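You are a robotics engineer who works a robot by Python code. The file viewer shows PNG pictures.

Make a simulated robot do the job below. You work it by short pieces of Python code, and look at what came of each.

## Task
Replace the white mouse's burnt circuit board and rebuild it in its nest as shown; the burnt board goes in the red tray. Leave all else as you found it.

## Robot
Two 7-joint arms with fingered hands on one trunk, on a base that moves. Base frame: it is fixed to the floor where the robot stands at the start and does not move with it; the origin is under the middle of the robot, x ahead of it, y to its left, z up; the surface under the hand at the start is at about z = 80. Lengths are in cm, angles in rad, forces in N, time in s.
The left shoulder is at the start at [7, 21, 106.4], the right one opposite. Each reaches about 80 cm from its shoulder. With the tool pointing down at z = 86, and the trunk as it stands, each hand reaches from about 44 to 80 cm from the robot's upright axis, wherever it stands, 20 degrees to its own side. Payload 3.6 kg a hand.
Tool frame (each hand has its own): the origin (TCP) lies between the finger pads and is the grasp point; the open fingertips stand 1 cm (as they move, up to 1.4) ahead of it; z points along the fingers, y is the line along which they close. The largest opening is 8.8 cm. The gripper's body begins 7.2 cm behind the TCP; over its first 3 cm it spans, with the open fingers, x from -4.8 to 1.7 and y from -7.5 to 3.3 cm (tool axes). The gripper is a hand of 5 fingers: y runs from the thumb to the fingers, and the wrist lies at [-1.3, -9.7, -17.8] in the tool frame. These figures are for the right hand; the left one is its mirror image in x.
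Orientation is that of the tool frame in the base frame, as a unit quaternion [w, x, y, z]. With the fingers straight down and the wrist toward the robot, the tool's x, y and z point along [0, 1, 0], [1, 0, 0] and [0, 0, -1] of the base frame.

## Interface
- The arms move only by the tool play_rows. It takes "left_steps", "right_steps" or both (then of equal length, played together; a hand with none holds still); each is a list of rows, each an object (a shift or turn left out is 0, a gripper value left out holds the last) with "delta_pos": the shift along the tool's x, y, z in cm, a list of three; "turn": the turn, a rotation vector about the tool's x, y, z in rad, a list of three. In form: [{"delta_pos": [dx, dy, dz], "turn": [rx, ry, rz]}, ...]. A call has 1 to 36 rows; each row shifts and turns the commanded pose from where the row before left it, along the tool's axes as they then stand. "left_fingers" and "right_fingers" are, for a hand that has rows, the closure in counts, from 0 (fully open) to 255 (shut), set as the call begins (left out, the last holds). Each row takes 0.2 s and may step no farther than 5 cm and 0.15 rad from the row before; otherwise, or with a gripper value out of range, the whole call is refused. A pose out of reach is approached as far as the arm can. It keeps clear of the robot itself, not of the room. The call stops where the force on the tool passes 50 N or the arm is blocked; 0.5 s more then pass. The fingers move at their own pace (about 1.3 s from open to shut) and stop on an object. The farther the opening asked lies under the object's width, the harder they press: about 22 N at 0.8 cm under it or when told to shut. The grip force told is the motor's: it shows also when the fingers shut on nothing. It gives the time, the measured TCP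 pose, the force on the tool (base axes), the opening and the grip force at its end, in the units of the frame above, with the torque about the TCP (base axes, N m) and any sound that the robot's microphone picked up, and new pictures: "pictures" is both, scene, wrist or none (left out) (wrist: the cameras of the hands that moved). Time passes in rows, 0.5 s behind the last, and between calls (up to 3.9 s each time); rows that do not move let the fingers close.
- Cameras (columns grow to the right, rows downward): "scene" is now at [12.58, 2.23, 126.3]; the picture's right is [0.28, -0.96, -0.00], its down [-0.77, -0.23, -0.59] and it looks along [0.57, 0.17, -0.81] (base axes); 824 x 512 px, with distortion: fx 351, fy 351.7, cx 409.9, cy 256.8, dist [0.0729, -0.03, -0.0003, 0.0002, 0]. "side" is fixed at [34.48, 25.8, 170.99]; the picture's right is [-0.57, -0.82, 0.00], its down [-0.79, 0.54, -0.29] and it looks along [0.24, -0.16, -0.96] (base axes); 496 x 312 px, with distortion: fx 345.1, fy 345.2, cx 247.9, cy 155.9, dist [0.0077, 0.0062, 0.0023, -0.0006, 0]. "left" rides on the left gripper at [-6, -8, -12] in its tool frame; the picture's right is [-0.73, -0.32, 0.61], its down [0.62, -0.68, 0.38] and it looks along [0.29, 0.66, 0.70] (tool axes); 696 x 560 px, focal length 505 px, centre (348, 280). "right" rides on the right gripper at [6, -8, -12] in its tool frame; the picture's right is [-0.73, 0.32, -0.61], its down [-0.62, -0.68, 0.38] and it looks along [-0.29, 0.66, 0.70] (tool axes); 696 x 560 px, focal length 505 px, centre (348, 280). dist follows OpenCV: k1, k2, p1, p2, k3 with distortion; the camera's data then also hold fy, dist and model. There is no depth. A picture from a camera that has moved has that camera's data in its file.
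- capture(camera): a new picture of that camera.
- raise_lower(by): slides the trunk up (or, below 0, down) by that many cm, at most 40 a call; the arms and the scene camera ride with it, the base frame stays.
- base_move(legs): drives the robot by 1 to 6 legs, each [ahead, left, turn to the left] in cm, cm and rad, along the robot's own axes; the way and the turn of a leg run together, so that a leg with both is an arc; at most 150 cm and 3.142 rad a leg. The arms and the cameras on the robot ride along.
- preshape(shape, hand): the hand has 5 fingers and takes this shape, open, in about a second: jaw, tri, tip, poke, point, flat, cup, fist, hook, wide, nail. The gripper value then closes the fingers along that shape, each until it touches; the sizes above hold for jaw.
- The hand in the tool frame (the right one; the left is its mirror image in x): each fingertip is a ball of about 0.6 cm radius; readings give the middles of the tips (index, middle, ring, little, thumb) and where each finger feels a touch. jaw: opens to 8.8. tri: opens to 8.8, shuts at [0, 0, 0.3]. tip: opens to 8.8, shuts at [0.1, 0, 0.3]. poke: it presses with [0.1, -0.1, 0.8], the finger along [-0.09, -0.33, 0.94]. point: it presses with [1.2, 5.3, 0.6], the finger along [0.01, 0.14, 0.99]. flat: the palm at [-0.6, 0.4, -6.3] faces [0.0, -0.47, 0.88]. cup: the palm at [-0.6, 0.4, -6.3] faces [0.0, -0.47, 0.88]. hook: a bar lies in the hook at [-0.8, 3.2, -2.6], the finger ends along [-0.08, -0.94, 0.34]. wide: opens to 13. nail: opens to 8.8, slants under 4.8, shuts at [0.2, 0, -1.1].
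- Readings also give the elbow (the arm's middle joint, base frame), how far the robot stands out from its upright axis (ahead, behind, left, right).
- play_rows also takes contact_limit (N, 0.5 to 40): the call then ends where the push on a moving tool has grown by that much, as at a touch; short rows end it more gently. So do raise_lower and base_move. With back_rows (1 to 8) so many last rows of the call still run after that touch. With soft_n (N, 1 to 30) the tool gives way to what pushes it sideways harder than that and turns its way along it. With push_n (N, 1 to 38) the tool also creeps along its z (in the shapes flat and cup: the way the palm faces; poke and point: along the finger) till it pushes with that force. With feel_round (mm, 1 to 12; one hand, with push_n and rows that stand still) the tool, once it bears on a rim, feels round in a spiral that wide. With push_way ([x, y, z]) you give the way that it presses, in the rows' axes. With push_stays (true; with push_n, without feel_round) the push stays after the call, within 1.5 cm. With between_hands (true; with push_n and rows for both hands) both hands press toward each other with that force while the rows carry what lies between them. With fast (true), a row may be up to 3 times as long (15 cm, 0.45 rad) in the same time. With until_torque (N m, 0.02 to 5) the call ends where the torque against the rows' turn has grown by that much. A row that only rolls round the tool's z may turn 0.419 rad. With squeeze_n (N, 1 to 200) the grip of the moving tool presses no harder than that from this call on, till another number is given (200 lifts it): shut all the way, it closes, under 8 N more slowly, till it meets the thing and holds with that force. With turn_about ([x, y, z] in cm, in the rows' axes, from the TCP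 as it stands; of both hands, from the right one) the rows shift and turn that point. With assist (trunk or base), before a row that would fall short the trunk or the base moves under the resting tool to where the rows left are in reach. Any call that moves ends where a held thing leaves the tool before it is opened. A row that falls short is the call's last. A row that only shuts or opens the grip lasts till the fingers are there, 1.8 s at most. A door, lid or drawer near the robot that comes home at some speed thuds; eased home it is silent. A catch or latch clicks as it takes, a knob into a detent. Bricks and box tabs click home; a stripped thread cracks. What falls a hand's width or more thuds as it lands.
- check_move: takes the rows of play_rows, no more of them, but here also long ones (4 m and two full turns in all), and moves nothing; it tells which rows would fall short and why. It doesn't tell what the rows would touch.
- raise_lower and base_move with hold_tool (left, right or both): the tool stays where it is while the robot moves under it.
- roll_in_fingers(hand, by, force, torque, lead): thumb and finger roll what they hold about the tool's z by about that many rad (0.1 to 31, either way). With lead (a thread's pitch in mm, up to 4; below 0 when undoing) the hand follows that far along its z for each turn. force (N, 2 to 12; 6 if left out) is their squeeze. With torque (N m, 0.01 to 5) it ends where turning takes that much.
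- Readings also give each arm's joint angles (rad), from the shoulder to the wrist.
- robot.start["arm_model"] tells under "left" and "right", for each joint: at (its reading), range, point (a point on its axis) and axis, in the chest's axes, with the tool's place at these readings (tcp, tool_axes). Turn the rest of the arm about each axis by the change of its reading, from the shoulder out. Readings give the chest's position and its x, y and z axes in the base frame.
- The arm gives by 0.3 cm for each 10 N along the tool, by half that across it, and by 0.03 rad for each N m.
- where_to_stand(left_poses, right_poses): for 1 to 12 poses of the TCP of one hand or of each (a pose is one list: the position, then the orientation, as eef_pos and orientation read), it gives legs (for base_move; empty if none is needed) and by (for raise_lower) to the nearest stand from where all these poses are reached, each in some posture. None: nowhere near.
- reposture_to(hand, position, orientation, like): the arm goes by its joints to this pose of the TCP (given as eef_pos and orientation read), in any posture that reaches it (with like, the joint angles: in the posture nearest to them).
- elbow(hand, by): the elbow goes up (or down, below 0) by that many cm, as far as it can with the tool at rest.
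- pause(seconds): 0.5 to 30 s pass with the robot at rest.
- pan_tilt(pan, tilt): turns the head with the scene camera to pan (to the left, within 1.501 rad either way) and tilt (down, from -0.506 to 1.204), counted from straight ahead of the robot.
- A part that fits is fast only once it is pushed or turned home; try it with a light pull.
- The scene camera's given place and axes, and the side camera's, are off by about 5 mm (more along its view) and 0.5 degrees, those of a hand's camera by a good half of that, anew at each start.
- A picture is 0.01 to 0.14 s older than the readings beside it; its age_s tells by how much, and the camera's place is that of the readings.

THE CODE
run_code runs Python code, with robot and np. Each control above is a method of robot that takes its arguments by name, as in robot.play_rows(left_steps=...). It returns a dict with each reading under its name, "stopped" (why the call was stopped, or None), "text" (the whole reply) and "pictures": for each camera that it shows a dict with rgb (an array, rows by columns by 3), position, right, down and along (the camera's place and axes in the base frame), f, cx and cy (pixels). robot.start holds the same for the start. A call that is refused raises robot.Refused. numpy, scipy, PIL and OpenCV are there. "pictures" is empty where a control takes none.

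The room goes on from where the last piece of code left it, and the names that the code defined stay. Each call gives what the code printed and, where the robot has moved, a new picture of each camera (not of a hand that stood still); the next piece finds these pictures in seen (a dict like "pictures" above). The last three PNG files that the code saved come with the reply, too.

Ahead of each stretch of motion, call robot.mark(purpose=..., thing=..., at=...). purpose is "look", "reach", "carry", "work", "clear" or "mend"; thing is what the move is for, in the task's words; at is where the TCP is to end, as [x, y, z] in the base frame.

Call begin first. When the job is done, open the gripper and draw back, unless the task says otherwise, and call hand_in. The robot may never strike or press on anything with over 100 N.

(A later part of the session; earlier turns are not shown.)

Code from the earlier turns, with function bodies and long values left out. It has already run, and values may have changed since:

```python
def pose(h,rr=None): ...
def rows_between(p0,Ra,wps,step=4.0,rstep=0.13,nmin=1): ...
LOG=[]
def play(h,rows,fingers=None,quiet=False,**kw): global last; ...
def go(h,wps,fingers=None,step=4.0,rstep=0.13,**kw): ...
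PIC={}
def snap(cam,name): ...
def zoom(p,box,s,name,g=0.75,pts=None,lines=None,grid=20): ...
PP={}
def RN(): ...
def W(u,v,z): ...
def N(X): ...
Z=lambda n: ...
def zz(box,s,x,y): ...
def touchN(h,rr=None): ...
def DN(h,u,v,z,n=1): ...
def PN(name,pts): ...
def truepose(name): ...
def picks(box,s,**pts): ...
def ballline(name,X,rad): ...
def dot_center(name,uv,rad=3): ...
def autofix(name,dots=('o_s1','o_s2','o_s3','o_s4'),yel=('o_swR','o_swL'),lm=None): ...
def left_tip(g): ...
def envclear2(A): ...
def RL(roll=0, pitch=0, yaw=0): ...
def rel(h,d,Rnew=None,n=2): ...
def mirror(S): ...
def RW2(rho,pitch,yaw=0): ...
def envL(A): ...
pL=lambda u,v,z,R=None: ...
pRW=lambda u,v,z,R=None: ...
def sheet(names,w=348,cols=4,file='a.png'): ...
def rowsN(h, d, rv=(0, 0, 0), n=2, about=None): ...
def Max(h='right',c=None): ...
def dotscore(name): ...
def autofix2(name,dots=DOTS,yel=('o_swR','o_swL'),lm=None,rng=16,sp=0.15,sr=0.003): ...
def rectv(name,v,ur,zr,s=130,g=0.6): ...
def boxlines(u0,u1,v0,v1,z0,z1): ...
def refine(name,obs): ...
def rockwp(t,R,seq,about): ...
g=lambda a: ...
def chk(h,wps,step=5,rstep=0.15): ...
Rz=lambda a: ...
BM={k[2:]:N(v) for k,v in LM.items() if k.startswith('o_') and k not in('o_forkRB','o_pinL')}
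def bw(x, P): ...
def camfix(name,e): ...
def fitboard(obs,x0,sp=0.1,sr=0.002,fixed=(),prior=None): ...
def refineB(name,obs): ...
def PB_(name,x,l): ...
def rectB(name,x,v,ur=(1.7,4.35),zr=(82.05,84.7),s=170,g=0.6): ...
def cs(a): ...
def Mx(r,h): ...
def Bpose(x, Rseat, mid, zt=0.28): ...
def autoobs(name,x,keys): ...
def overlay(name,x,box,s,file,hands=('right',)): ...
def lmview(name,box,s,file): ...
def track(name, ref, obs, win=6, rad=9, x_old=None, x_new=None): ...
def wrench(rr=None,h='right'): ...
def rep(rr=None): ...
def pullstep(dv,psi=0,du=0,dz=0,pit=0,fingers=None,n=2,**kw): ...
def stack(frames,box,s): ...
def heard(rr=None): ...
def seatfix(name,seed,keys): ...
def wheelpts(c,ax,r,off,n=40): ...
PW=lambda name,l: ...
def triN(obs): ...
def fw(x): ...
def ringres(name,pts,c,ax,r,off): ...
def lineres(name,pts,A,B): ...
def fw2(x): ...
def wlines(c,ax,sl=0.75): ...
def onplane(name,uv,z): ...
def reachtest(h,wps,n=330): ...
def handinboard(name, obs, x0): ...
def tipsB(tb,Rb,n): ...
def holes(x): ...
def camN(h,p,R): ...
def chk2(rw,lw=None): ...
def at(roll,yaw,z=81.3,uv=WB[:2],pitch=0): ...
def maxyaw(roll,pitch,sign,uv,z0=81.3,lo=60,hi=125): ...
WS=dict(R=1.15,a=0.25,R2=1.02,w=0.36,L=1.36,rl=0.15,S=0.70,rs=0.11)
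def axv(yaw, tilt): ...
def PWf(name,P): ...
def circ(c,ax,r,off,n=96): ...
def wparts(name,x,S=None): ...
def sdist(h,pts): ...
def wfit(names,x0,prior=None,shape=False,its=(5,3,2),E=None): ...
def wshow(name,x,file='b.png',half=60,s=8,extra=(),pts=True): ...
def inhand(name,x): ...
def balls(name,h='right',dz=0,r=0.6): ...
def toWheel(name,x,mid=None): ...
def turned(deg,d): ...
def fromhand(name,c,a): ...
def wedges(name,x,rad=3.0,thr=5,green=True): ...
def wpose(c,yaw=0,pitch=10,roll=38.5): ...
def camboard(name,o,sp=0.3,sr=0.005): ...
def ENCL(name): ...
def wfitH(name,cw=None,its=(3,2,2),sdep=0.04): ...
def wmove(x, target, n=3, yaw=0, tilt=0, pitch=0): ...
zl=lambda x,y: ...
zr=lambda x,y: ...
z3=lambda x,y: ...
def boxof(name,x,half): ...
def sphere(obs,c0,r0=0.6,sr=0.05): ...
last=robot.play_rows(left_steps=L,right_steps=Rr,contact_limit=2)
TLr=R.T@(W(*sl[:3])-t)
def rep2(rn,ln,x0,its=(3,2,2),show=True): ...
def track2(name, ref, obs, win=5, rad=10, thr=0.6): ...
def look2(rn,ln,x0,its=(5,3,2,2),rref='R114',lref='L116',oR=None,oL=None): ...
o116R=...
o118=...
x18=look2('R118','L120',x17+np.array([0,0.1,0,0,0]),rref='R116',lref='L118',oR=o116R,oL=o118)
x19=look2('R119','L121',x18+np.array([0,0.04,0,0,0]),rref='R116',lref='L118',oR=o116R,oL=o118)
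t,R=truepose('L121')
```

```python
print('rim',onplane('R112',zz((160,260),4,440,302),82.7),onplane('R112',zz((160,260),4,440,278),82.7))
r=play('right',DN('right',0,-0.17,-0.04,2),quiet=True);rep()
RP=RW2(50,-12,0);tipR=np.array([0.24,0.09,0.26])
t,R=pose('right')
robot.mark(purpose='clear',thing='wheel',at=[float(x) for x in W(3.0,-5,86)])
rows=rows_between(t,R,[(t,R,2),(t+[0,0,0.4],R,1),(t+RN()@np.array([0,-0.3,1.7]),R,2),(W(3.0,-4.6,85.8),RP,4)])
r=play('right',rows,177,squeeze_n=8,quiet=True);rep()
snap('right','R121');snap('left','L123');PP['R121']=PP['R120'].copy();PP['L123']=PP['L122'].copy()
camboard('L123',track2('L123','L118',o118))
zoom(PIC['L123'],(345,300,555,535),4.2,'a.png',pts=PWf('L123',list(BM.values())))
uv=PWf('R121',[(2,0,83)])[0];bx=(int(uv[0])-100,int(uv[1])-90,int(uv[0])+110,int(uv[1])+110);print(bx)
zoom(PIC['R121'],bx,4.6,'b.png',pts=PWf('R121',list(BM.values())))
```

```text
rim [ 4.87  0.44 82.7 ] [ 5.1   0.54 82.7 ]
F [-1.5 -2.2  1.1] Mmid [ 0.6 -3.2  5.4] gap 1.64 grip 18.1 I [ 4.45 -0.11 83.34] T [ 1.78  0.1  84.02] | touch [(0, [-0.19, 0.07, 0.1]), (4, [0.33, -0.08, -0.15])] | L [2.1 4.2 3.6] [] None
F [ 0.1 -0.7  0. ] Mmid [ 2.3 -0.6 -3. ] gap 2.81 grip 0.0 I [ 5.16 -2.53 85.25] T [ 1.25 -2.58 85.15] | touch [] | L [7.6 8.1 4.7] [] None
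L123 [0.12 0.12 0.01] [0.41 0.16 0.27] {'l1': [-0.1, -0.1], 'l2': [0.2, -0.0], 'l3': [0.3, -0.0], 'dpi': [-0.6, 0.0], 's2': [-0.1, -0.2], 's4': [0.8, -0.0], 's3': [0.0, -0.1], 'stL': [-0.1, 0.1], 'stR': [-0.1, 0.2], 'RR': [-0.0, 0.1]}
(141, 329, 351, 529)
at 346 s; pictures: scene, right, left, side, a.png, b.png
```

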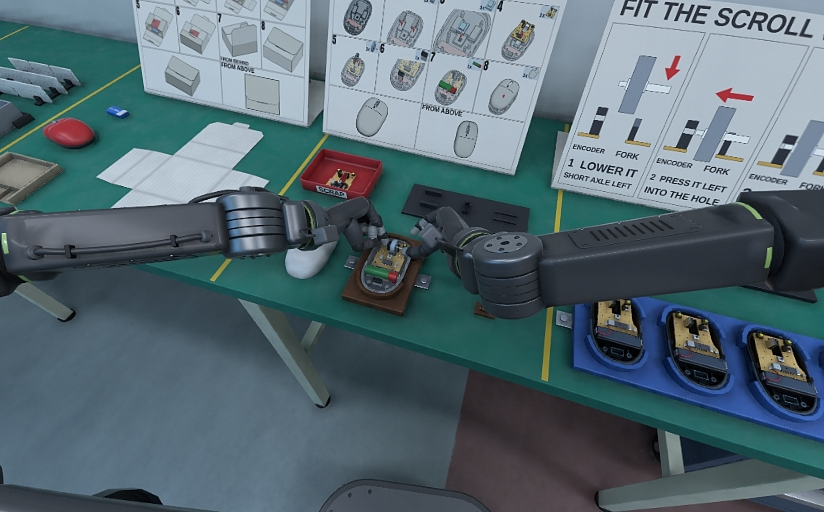

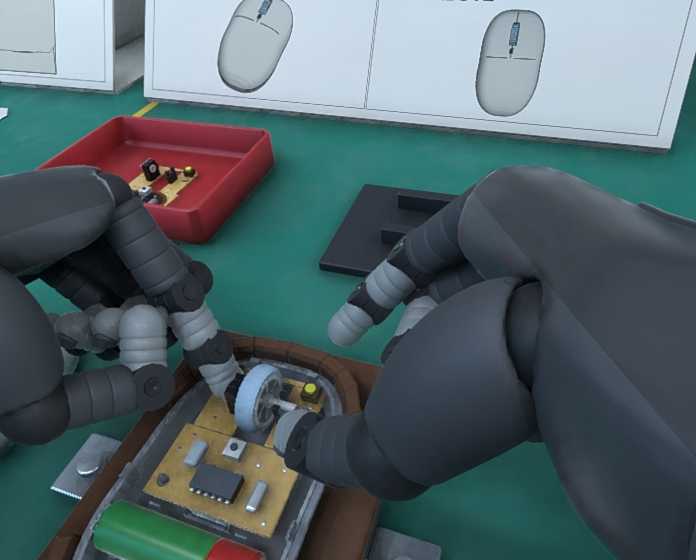

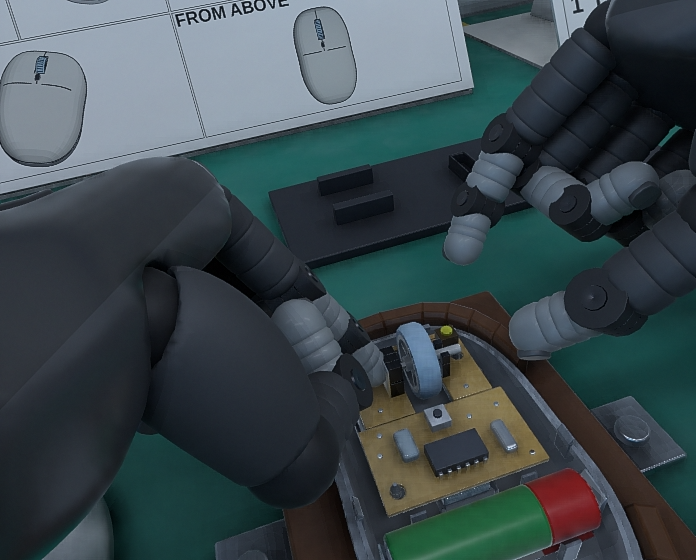

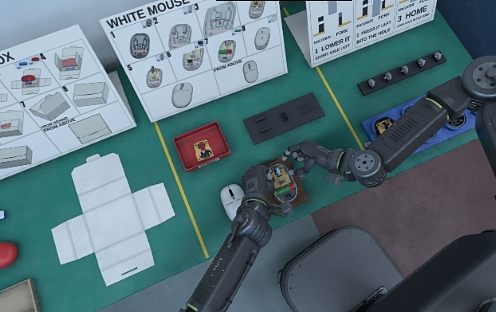

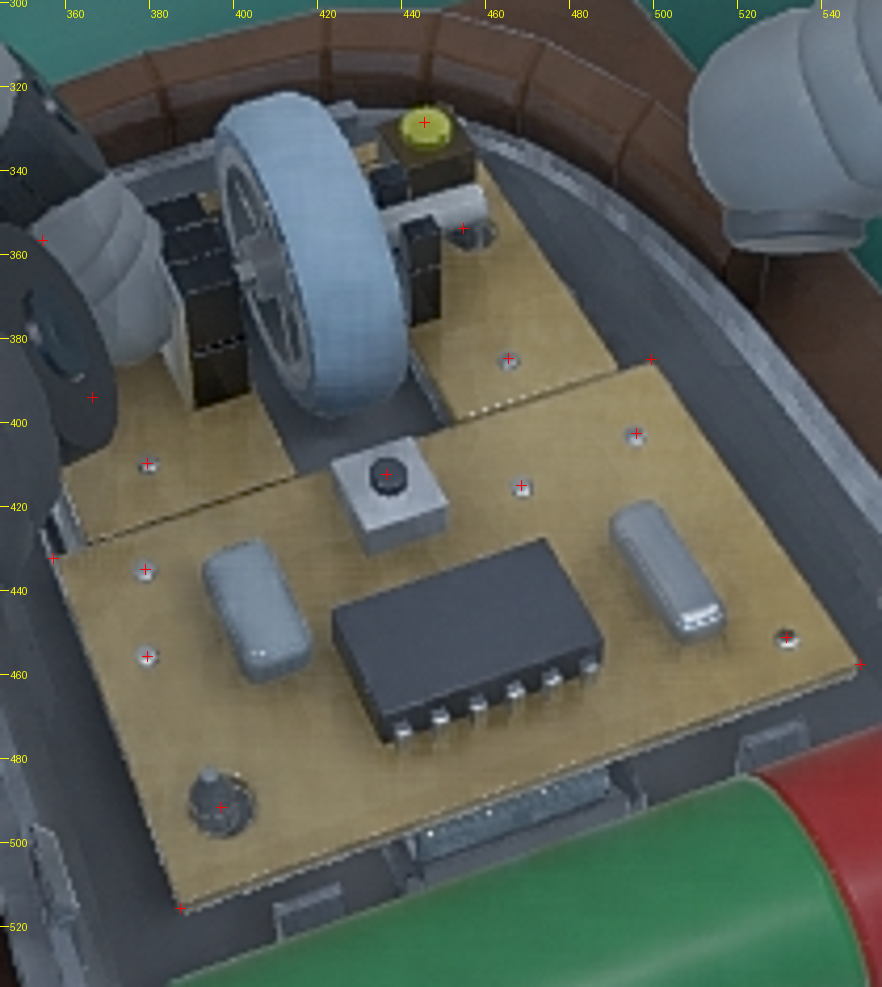

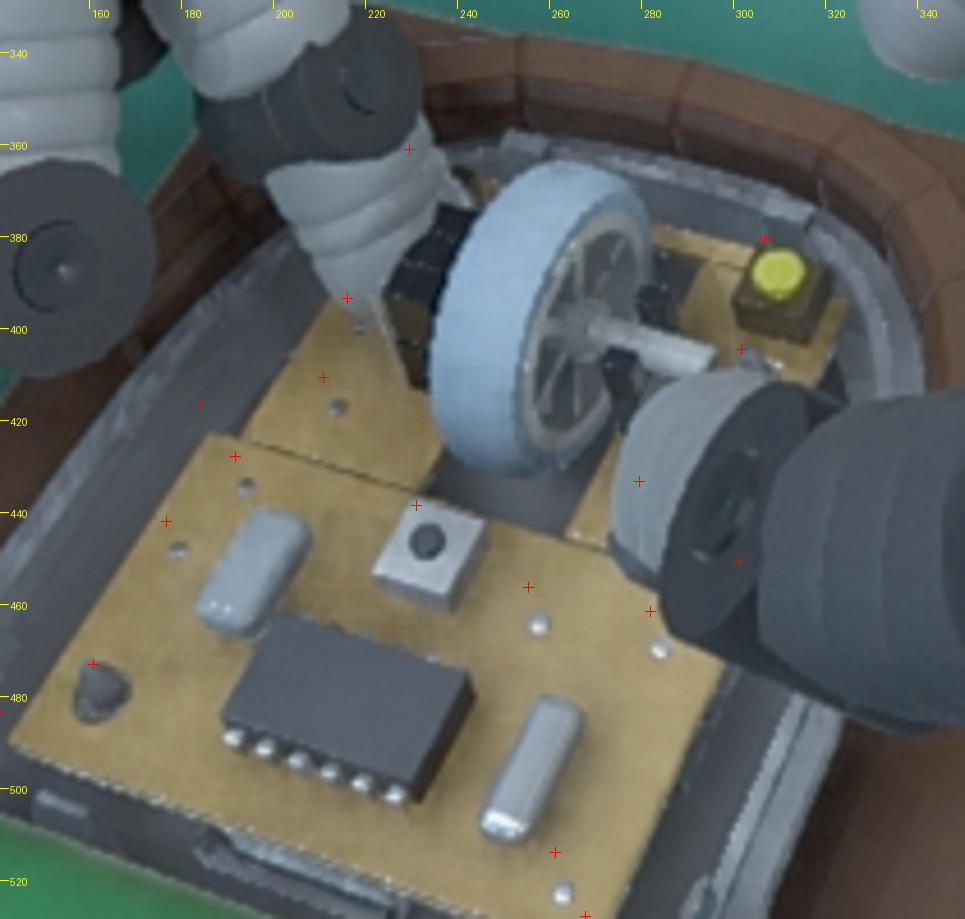

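```python
o121=picks((141,329),4.6,swR=(779,272),l0=(361,328),l1=(337,408),l2=(246,487),l3=(179,550),dpi=(427,540),s2=(538,625),s4=(659,649),s3=(562,892),stL=(210,430),RL=(8,741))
o123=picks((345,300),4.2,swR=(426,125),l1=(149,465),l2=(145,570),l3=(147,656),dpi=(388,475),s1=(508,360),s2=(522,487),s4=(636,436),s3=(788,638),stL=(52,558),stR=(654,361),RL=(181,908),RR=(861,664))
camboard('R121',o121);camboard('L123',o123)
x21=rep2('R121','L123',np.array([3.03,-0.08,83.33,0,0]))
t,R=truepose('L123');print('left tip',N(t+R@TLr),touchN('left'),last['trunk travel left (down, up)'],[l['trunk travel left (down, up)'] for l in LOG[-6:]])
print(last['text'])
```

```text
R121 [ 0.05 -0.19 -0.01] [0.14 0.22 0.73] {'swR': [-0.0, 0.3], 'l0': [-0.0, -0.0], 'l1': [-0.3, -0.2], 'l2': [0.2, -0.2], 'l3': [-0.3, 0.1], 'dpi': [-0.1, -0.1], 's2': [-0.0, -0.4], 's4': [0.2, -0.0], 's3': [-0.0, 0.1], 'stL': [0.8, 0.4], 'RL': [0.0, 0.1]}
L123 [ 0.11  0.23 -0.  ] [-0.01  0.17  0.38] {'swR': [-0.2, 0.0], 'l1': [-0.3, -0.2], 'l2': [0.2, -0.1], 'l3': [0.1, 0.2], 'dpi': [-0.3, 0.0], 's1': [0.3, 0.0], 's2': [-0.1, -0.2], 's4': [0.3, -0.3], 's3': [-0.0, 0.0], 'stL': [0.4, 0.1], 'stR': [-0.4, 0.1], 'RL': [-0.1, -0.1], 'RR': [0.1, 0.2]}
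wheel [ 3.   -0.13 83.32 -1.43 -0.86] sd [0.   0.   0.   0.14 0.14] rms px 0.33 {'R121': {'t': 72, 'l': 23, 's': 0}, 'L123': {'t': 80, 'l': 42, 's': 4}}
 tip-hole [-0.02  0.07  0.  ] at fork [ 2.98 -0.85 83.33] inhand (array([ 0.49, -0.31,  3.53]), array([0.7 , 0.04, 0.71]))
left tip [ 3.38  1.23 83.33] [(0, [3.31, 1.03, 83.01], [0.21, -0.39, -0.38])] [-60.3, 33.7] [[-60.3, 33.7], [-60.3, 33.7], [-60.3, 33.7], [-60.3, 33.7], [-60.3, 33.7], [-60.3, 33.7]]
t: 345.9
left_eef_pos: [47.99, 8.74, 83.39]
left_orientation: [0.251, 0.741, 0.594, -0.189]
left_contact_force: [9.0, 6.5, 4.7]
left_still pressing with: 8
left_wrist_torque: [0.02, -0.04, 0.07]
left_finger_gap: 0.0
left_gripper_force: 0.0
left_shape: poke
left_fingertips: [[-0.18, -0.11, 0.11], [0.79, -0.29, -3.87], [2.07, -0.67, -4.58], [3.26, -0.71, -5.15], [-0.48, -0.22, -3.33]]
left_touch: [[-0.26, 0.03, 0.67], -, -, -, -]
left_joint angles: [1.29, 1.065, -1.635, 2.169, 0.635, -0.534, 1.546]
left_elbow: [23.65, 46.42, 101.76]
right_eef_pos: [47.15, 4.42, 85.37]
right_orientation: [-0.23, 0.708, 0.593, 0.307]
right_contact_force: [0.0, -0.7, 0.0]
right_wrist_torque: [0.02, -0.01, -0.03]
right_finger_gap: 2.81
right_gripper_force: 0.0
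right_shape: tip
right_fingertips: [[0.04, 1.95, 0.31], [-0.72, -0.3, -4.01], [-2.11, -0.69, -4.58], [-3.07, -0.73, -5.16], [0.03, -1.96, 0.23]]
right_joint angles: [1.571, 0.559, -1.929, 2.208, -2.861, 1.058, -0.55]
right_elbow: [34.55, -34.95, 105.77]
right hand out of reach, approached as far as the arm can: row 8 (row 8: joint 5 at its end (1 is at the shoulder); short by 0.7 cm and 0.087 rad)
right joints allow a turn about the tool's z of: [6.283, 0.0]
trunk travel left (down, up): [-60.3, 33.7]
robot x, y, heading: [0.19, -0.09, -0.001]
stands out: [51.8, 26.7, 53.0, 41.7]
chest position: [0.36, 0.12, 106.6]
chest axes: [[1.0, 0.0001, -0.0037], [-0.0001, 1.0, -0.0015], [0.0037, 0.0015, 1.0]]
head pan, tilt: [0.122, 0.92]
at 346 s; pictures: a.png, b.png
```

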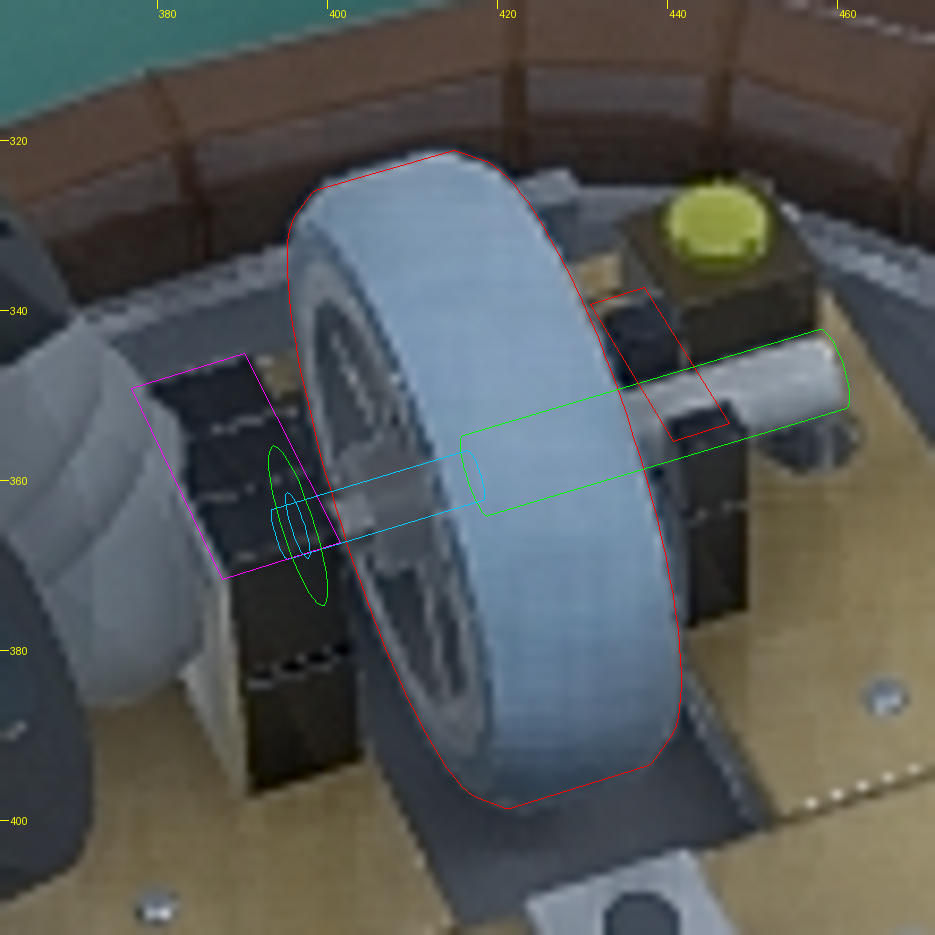

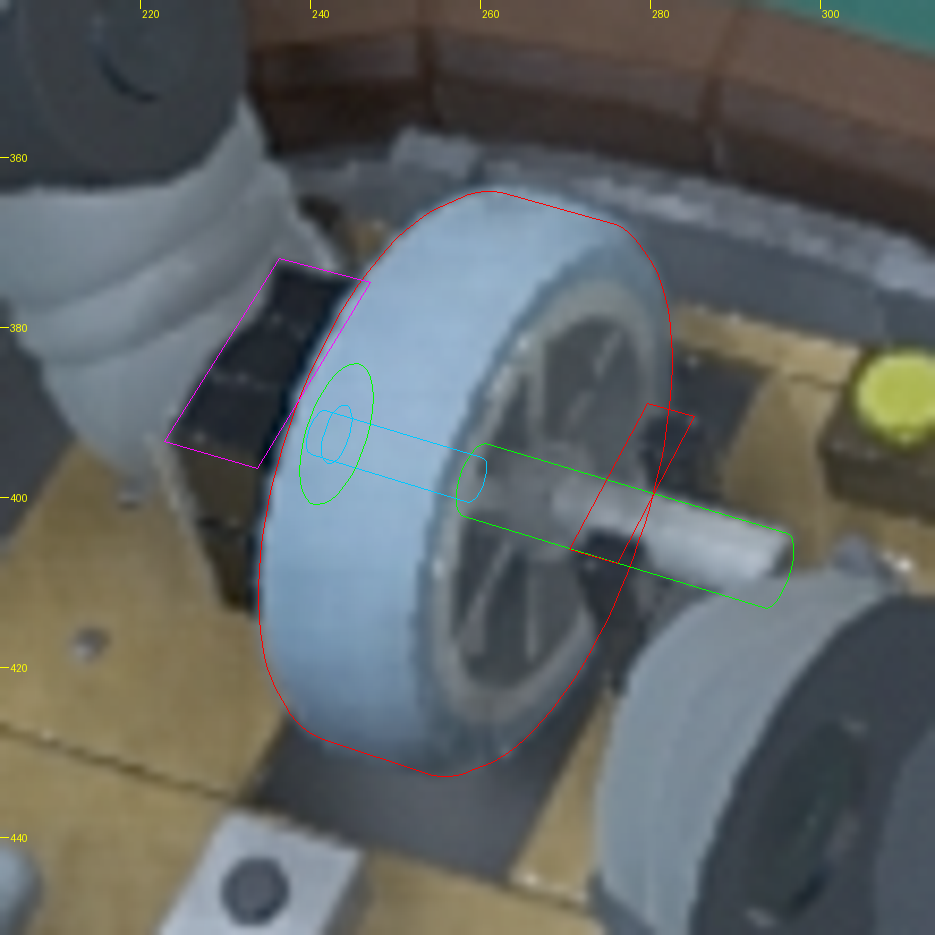

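```python
sth=sphere({'L123':[zz((345,300),4.2,*p) for p in[(689,130),(700,80),(735,35),(790,10),(700,187)]],'R121':[zz((141,329),4.6,*p) for p in[(612,500),(620,450),(650,405),(700,377),(750,372)]]},(1.25,-2.6,85.2),0.7,0.1)
t,R=truepose('R121');print('reading in cam pose',N(t+R@PIC['R121']['right_tips'][4]));THr=R.T@(W(*sth[:3])-t);print(THr)
ax=axv(x21[3],x21[4]);AE=x21[:3]-WS['L']*ax;print('axle end',AE)
RT=RW2(47,-2,0)
tR,RR_=pose('right');off=tR-t
def thumbpose(c,R=RT): return (W(*c)-R@THr+off,R)
wps=[thumbpose((2.7,-2.75,84.3)),thumbpose((2.98,-2.65,83.42))]
print(chk('right',wps+[thumbpose((2.98,-0.3,83.3))])[1][:500])
p,R=wps[-1];print([N(p-off+R@np.array(x)).round(2).tolist() for x in last['right_fingertips']])
```

```text
[ 1.12 -2.76 85.23  0.75] [-0.01 -0.01  0.    0.01  0.01 -0.01  0.01  0.01 -0.   -0.01  0.01]
reading in cam pose [ 1.29 -2.8  85.27]
[ 0.03 -2.13  0.29]
axle end [ 2.96 -1.49 83.34]
right hand would fall short: row 2, 3 (row 2: joint 5 at its end (1 is at the shoulder); short by 0.9 cm and 0.0 rad; another posture of the arm reaches the last pose; with assist the robot looks for a place from which the rows are in reach)
right fingertips at the last pose, as now bent (base frame): [[51.3, 6.3, 83.4], [48.4, 3.2, 85.7], [47.8, 1.8, 85.1], [47.5, 0.8, 84.9], [47.4, 7.0, 83.3]]
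[[7.06, -2.63, 83.55], [4.73, -6.31, 85.86], [4.36, -7.67, 85.22], [4.33, -8.75, 84.91], [3.15, -2.69, 83.46]]
at 346 s; pictures: scene, side
```

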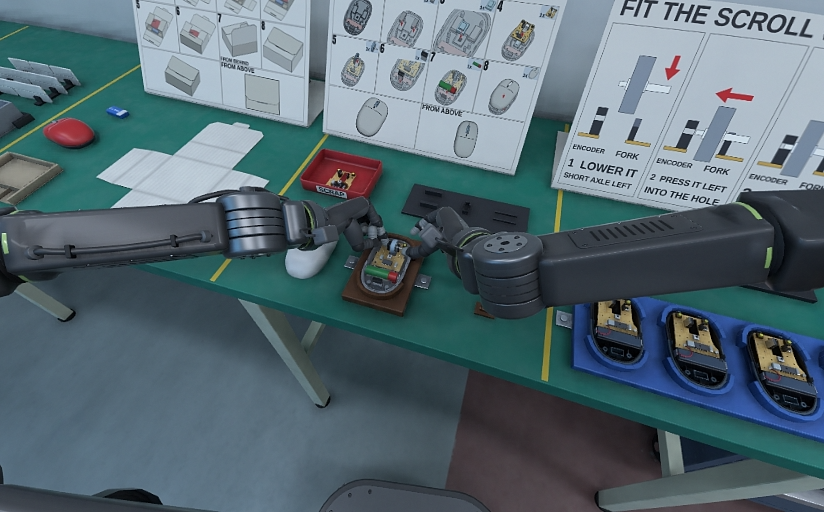

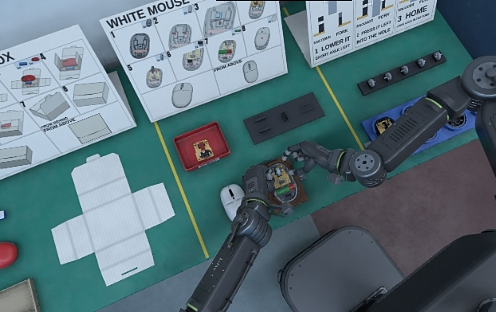

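```python
for a in[(47,4,0),(44,2,0),(44,6,0),(47,8,0),(50,8,0),(50,4,-6),(42,0,0)]:
    RT=RW2(*a);wps=[thumbpose((2.7,-2.6,84.4),RT),thumbpose((2.98,-2.45,83.5),RT)]
    print(a,chk('right',wps+[thumbpose((2.98,-0.3,83.1),RT)])[1][:140])
```

```text
(47, 4, 0) every row is in reach
right fingertips at the last pose, as now bent (base frame): [[51.3, 6.3, 82.8], [48.6, 3.1, 85.3], [48.0, 1.8, 84.8],
(44, 2, 0) every row is in reach
right fingertips at the last pose, as now bent (base frame): [[51.3, 6.3, 82.9], [48.5, 3.3, 85.6], [48.0, 1.9, 85.1],
(44, 6, 0) every row is in reach
right fingertips at the last pose, as now bent (base frame): [[51.3, 6.3, 82.7], [48.7, 3.2, 85.5], [48.1, 1.9, 85.0],
(47, 8, 0) every row is in reach
right fingertips at the last pose, as now bent (base frame): [[51.2, 6.3, 82.5], [48.8, 3.1, 85.2], [48.1, 1.8, 84.6],
(50, 8, 0) every row is in reach
right fingertips at the last pose, as now bent (base frame): [[51.2, 6.3, 82.5], [48.7, 3.0, 85.0], [48.1, 1.7, 84.4],
(50, 4, -6) right hand would fall short: row 4 (row 4: joint 5 at its end (1 is at the shoulder); short by 2.1 cm and 0.0 rad; another posture of the ar
(42, 0, 0) every row is in reach
right fingertips at the last pose, as now bent (base frame): [[51.3, 6.3, 83.1], [48.5, 3.4, 85.8], [47.9, 2.0, 85.3],
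at 346 s; pictures: scene, side
```

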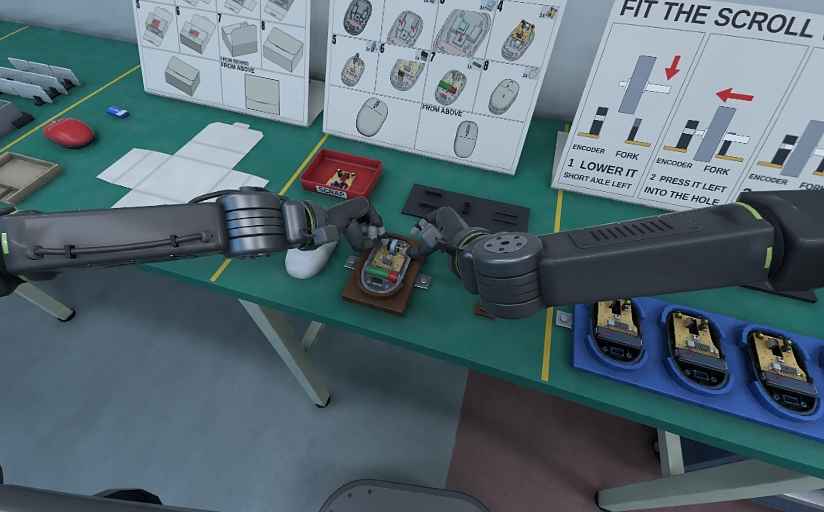

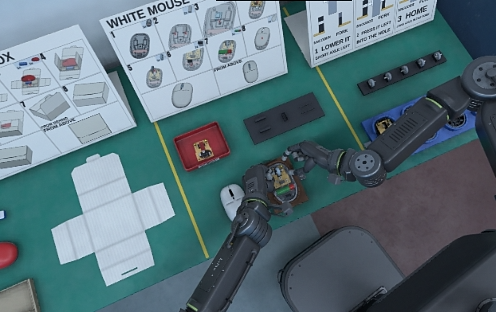

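```python
RT=RW2(46,4,0)
robot.mark(purpose='reach',thing='wheel (end of its long axle)',at=[float(x) for x in thumbpose((2.98,-2.2,83.45),RT)[0]])
r=go('right',[thumbpose((2.9,-2.6,84.4),RT)+(4,)],contact_limit=3,quiet=True);rep();print([l for l in r['text'].split('\n') if 'reach' in l])
def thumbnow(rn):
    t,R=truepose(rn);return N(t+R@THr)
snap('right','R122');snap('left','L124');PP['R122']=PP['R121'].copy();PP['L124']=PP['L123'].copy()
camboard('L124',track2('L124','L123',o123));camboard('R122',track2('R122','R121',o121,rad=14))
print('thumb',thumbnow('R122'));t,R=truepose('L124');print('left tip',N(t+R@TLr))
x22=wfit(['L124'],x21,prior=lambda p:[(p[0]-3.01)/0.01,(p[2]-83.32)/0.01],its=(3,2))
zoom(PIC['L124'],(345,280,555,480),4.6,'a.png',pts=PWf('L124',list(BM.values())),lines=[ballline('L124',W(*thumbnow('R122')),0.75)])
```

```text
F [ 0.  -0.7 -0.5] Mmid [-3.7 -0.7 -1. ] gap 2.81 grip 0.1 I [ 6.94 -2.48 84.15] T [ 3.04 -2.56 84.47] | touch [] | L [8.  7.5 6.2] [] None
[]
L124 [0.01 0.24 0.12] [-0.11 -0.05  0.39] {'swR': [0.2, 0.2], 'l1': [-0.5, -0.3], 'l2': [0.2, 0.0], 'l3': [0.3, 0.3], 'dpi': [-0.1, -0.1], 's1': [0.2, 0.1], 's2': [-0.2, -0.1], 's4': [-0.2, -0.6], 's3': [0.2, 0.2], 'stL': [0.4, -0.0], 'stR': [-0.6, -0.0], 'RL': [-0.2, 0.1], 'RR': [0.0, -0.0]}
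R122 [-0.09 -0.14 -0.08] [-0.19 -0.04  1.35] {'l0': [1.5, -1.2], 'l1': [-0.7, -0.3], 'l2': [-0.1, 0.5], 'l3': [-0.5, 0.2], 'dpi': [-0.1, 0.1], 's2': [-0.4, 0.3], 's4': [1.1, -0.6], 'stL': [0.5, 0.6], 'RL': [0.1, -0.4]}
thumb [ 2.86 -2.64 84.5 ]
left tip [ 3.46  1.23 83.29]
wheel [ 3.01 -0.14 83.29 -1.69 -0.87] sd [0.01 0.   0.01 0.18 0.16] rms px 0.33 {'L124': {'t': 78, 'l': 40, 's': 1}}
at 347 s; pictures: scene, right, side, a.png
```

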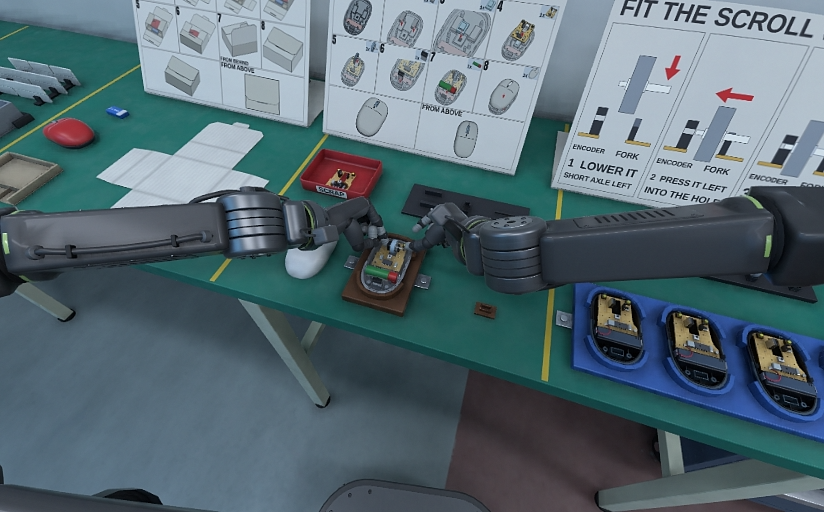

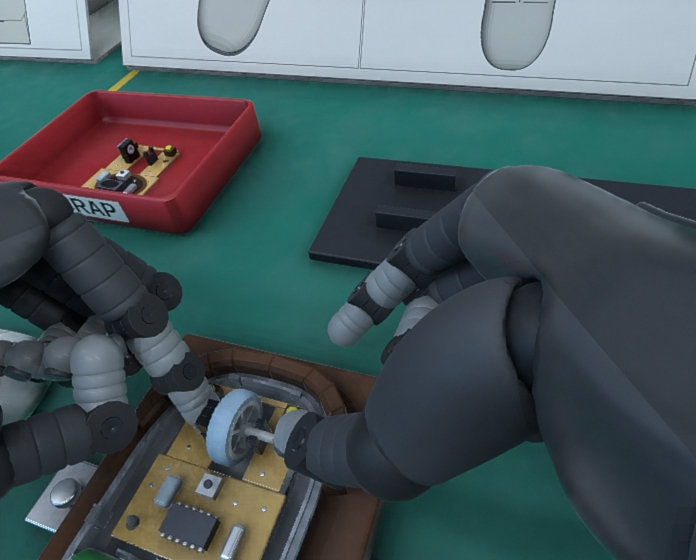

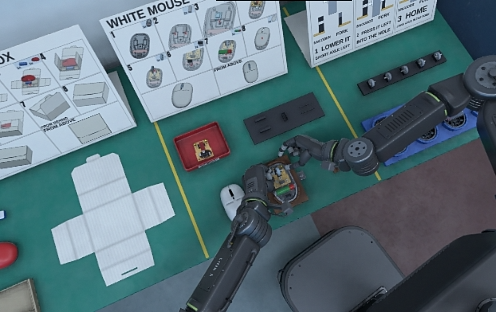

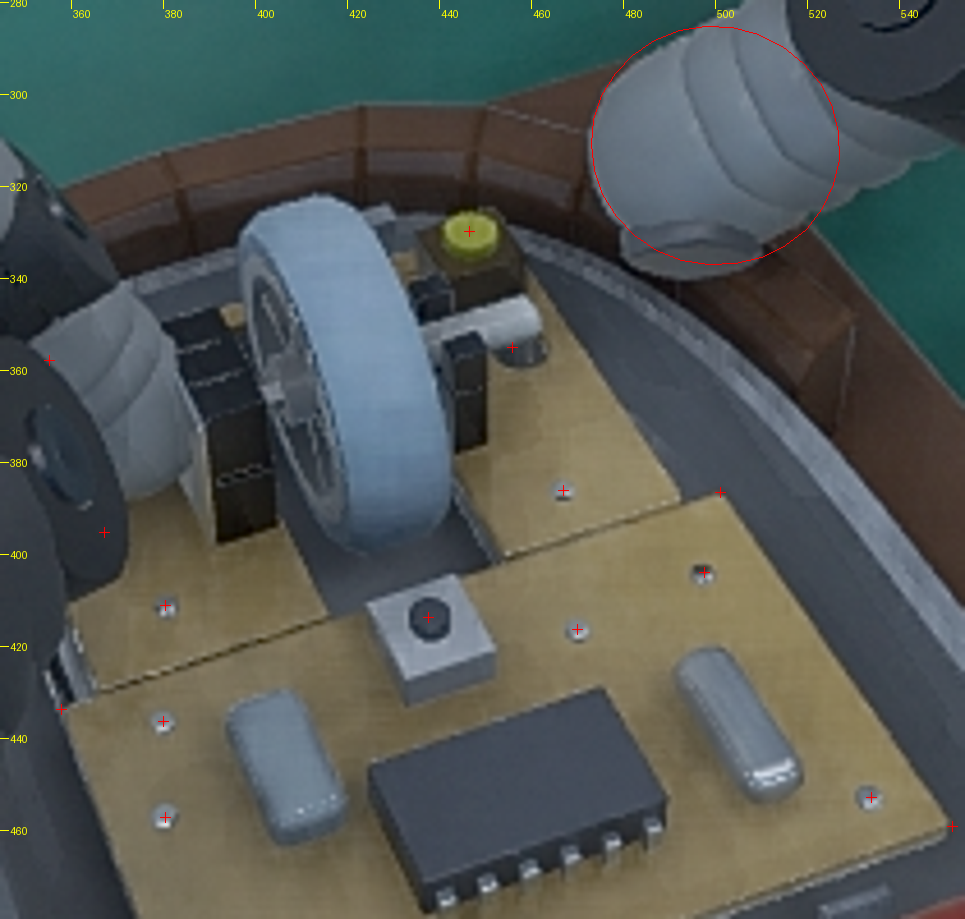

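```python
th=thumbnow('R122');d=np.array([2.98,-2.42,83.43])-th
r=play('right',DN('right',d[0],d[1]*0.3,d[2]*0.6,2)+DN('right',0,d[1]*0.7,d[2]*0.4,2)+DN('right',0,0.7,0,7),contact_limit=2.5,quiet=True);rep()
def look3(rn,ln,x0,oR=None,rref='R121'):
    snap('right',rn);snap('left',ln);PP[rn]=PP[rref].copy();PP[ln]=PP['L123'].copy()
    camboard(ln,track2(ln,'L123',o123,rad=14));camboard(rn,track2(rn,rref,oR or {k:v for k,v in o121.items() if k not in('l0','swR')},rad=14))
    t,R=truepose(ln);print('thumb',thumbnow(rn).round(2),'left tip',N(t+R@TLr).round(2))
    x=wfit([ln,rn],x0,prior=lambda p:[(p[0]-3.01)/0.02,(p[2]-83.32)/0.02],its=(4,3,2))
    H=wparts(ln,x);uv=PWf(ln,[(3,-0.6,83.2)])[0]
    zoom(PIC[ln],(int(uv[0])-80,int(uv[1])-60,int(uv[0])+80,int(uv[1])+70),6,'a.png',lines=[h.points[np.r_[h.vertices,h.vertices[0]]] for h in H.values()]+[ballline(ln,W(*thumbnow(rn)),0.75)])
    H=wparts(rn,x);uv=PWf(rn,[(3,-0.6,83.2)])[0]
    zoom(PIC[rn],(int(uv[0])-80,int(uv[1])-60,int(uv[0])+80,int(uv[1])+70),6,'b.png',lines=[h.points[np.r_[h.vertices,h.vertices[0]]] for h in H.values()])
    return x
x23=look3('R123','L125',x22)
```

```text
F [-0.2 -2.2  1.6] Mmid [2.  6.3 6.8] gap 2.56 grip 0.0 I [ 6.96 -1.96 83.17] T [ 2.98 -2.08 83.34] | touch [(4, [-0.23, 0.25, -0.79])] | L [8.4 8.7 5.3] [] stopped in row 10 (right hand): the force on the tool changed by as much as was asked; the commanded pose now lies on the row's line, as far along as the tool got
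L125 [-0.    0.2   0.11] [ 0.07 -0.05  0.38] {'swR': [-0.1, 0.3], 'l1': [-0.3, -0.4], 'l2': [0.2, 0.0], 'l3': [0.5, 0.0], 'dpi': [-0.4, -0.1], 's1': [0.6, -0.2], 's2': [-0.0, -0.1], 's4': [-0.1, -0.1], 's3': [0.3, 0.5], 'stL': [0.7, 0.2], 'stR': [-0.5, -0.1], 'RL': [-0.5, 0.0], 'RR': [0.0, 0.0]}
R123 [ 0.04 -0.13  0.05] [0.55 0.29 1.15] {'l1': [-1.1, -0.2], 'l2': [0.2, 0.3], 'l3': [-0.6, 0.2], 'dpi': [-0.1, -0.1], 's2': [-0.1, 0.8], 's4': [1.4, -0.4], 'stL': [0.9, 0.1], 'RL': [-0.0, -0.6]}
thumb [ 3.03 -2.18 83.44] left tip [ 3.44  1.23 83.3 ]
wheel [ 3.01 -0.11 83.34 -0.65 -0.98] sd [0.   0.   0.   0.15 0.15] rms px 0.57 {'L125': {'t': 82, 'l': 40, 's': 4}, 'R123': {'t': 83, 'l': 27, 's': 0}}
at 350 s; pictures: scene, right, side, a.png, b.png
```

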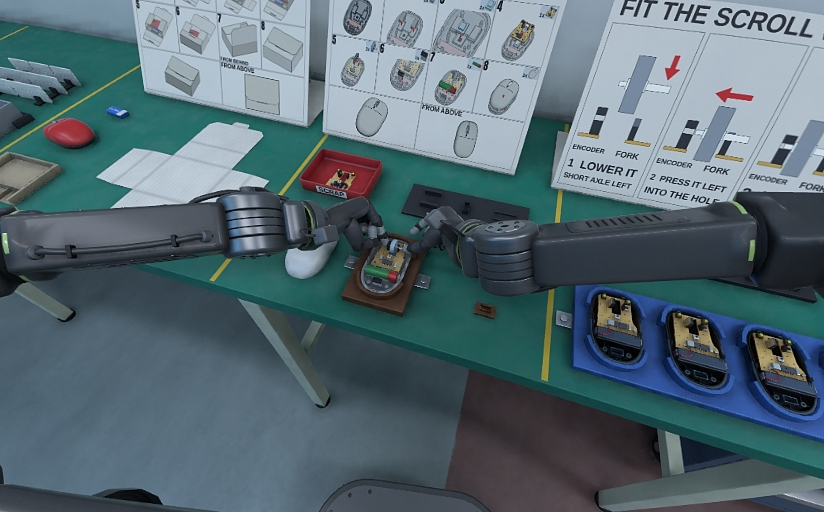

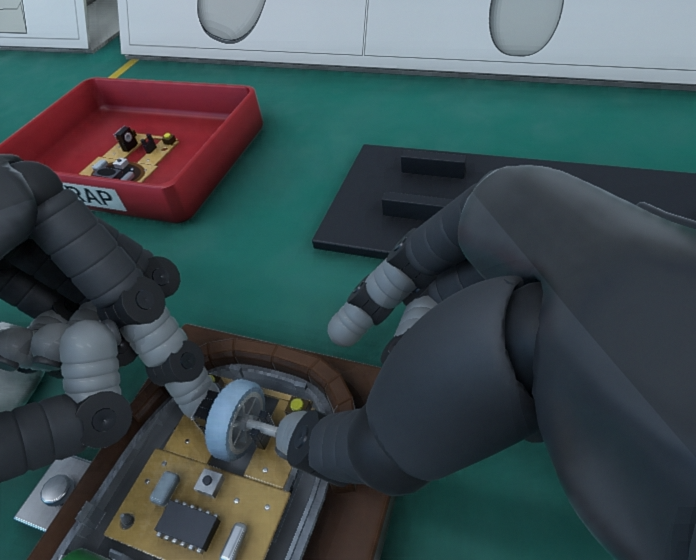

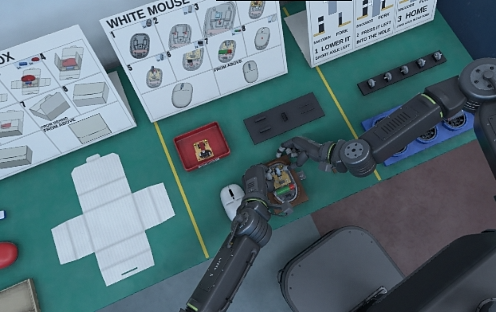

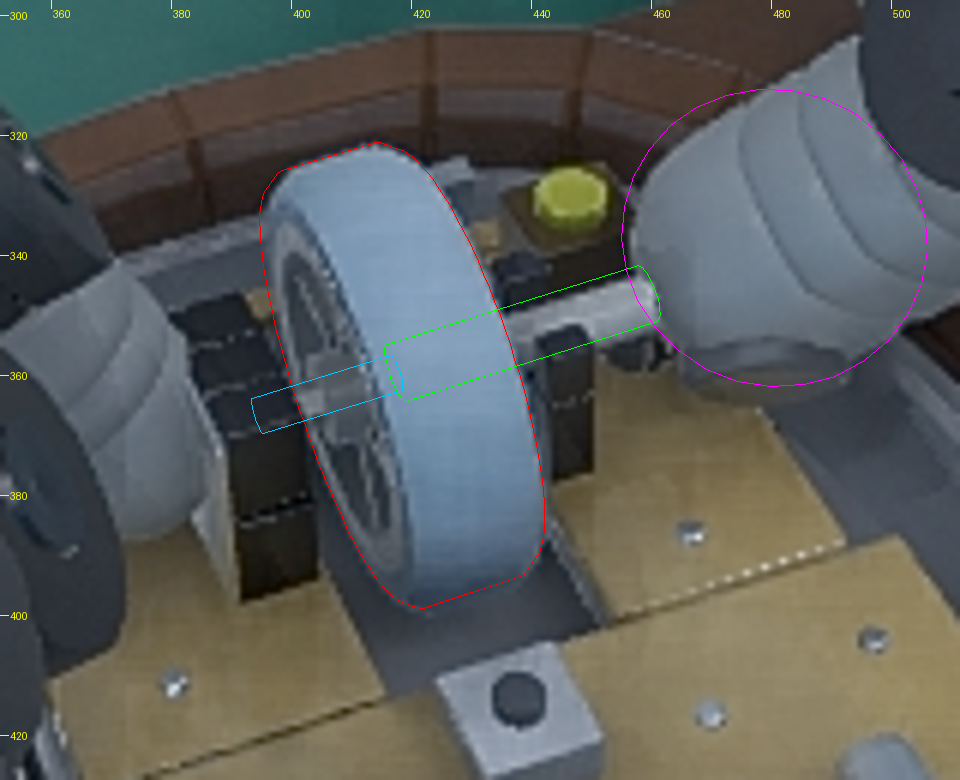

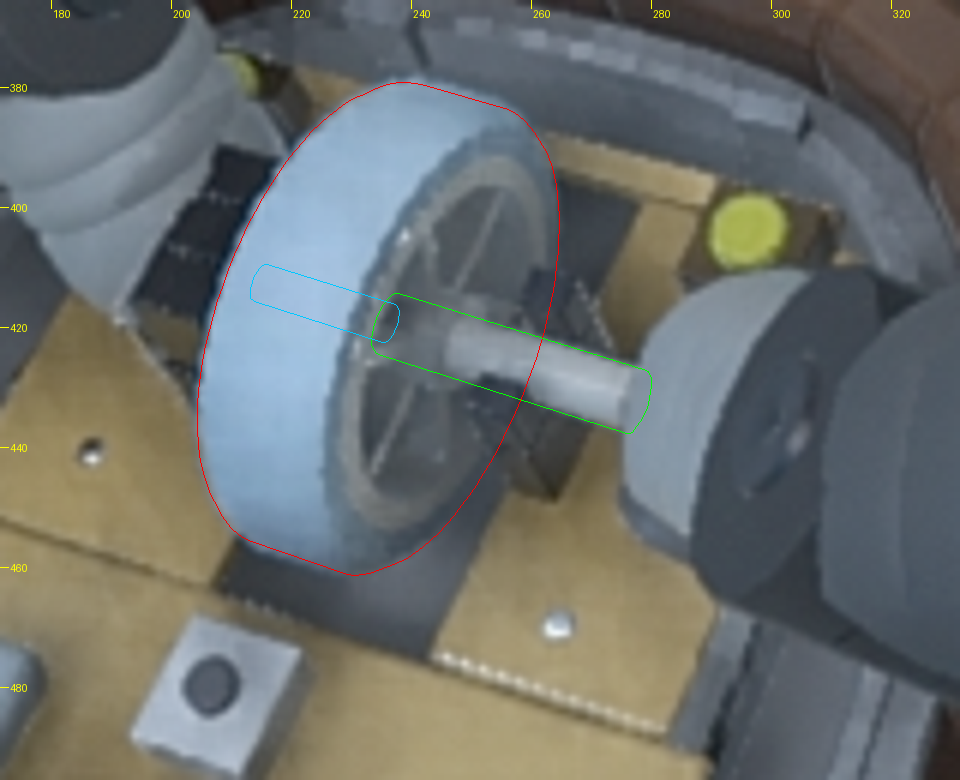

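```python
robot.mark(purpose='work',thing='wheel',at=[float(x) for x in pose('right')[0]+RN()@np.array([0,0.5,0])])
r=play('right',DN('right',0,0.1,0.06,1)+DN('right',0,0.8,0.06,8)+Z(2),contact_limit=11,quiet=True);rep()
x24=look3('R124','L126',x23+np.array([0,0.07,0,0,0]))
```

```text
F [ -0.2 -10.5   2.3] Mmid [-2.5 -1.7 18.7] gap 2.81 grip 0.2 I [ 7.01 -1.66 83.32] T [ 3.05 -1.81 83.61] | touch [(4, [-0.2, 0.61, -0.11])] | L [ 8.4 11.   5.1] [] stopped in row 11 (right hand): the force on the tool changed by as much as was asked; the commanded pose now lies on the row's line, as far along as the tool got
L126 [0.14 0.13 0.01] [-0.08 -0.01  0.3 ] {'l1': [-0.3, 0.0], 'l2': [0.2, -0.2], 'l3': [0.1, 0.3], 'dpi': [-0.3, 0.0], 's1': [0.1, -0.1], 's2': [-0.1, -0.0], 's4': [0.0, -0.3], 's3': [0.2, 0.2], 'stL': [0.4, 0.0], 'stR': [-0.4, 0.0], 'RL': [-0.1, -0.2], 'RR': [0.1, 0.1]}
R124 [ 0.12 -0.21  0.19] [0.77 0.28 0.89] {'l1': [-1.3, 0.0], 'l2': [0.2, 0.1], 'l3': [-0.5, 0.1], 'dpi': [0.0, -0.4], 's2': [-0.2, 0.3], 's4': [1.3, -0.1], 'stL': [0.6, 0.2], 'RL': [0.0, -0.2]}
thumb [ 3.15 -1.9  83.54] left tip [ 3.45  1.22 83.3 ]
wheel [ 3.   -0.03 83.4  -1.1  -3.89] sd [0.   0.   0.   0.15 0.14] rms px 0.48 {'L126': {'t': 83, 'l': 30, 's': 4}, 'R124': {'t': 88, 'l': 15, 's': 0}}
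at 353 s; pictures: scene, side, a.png, b.png
```

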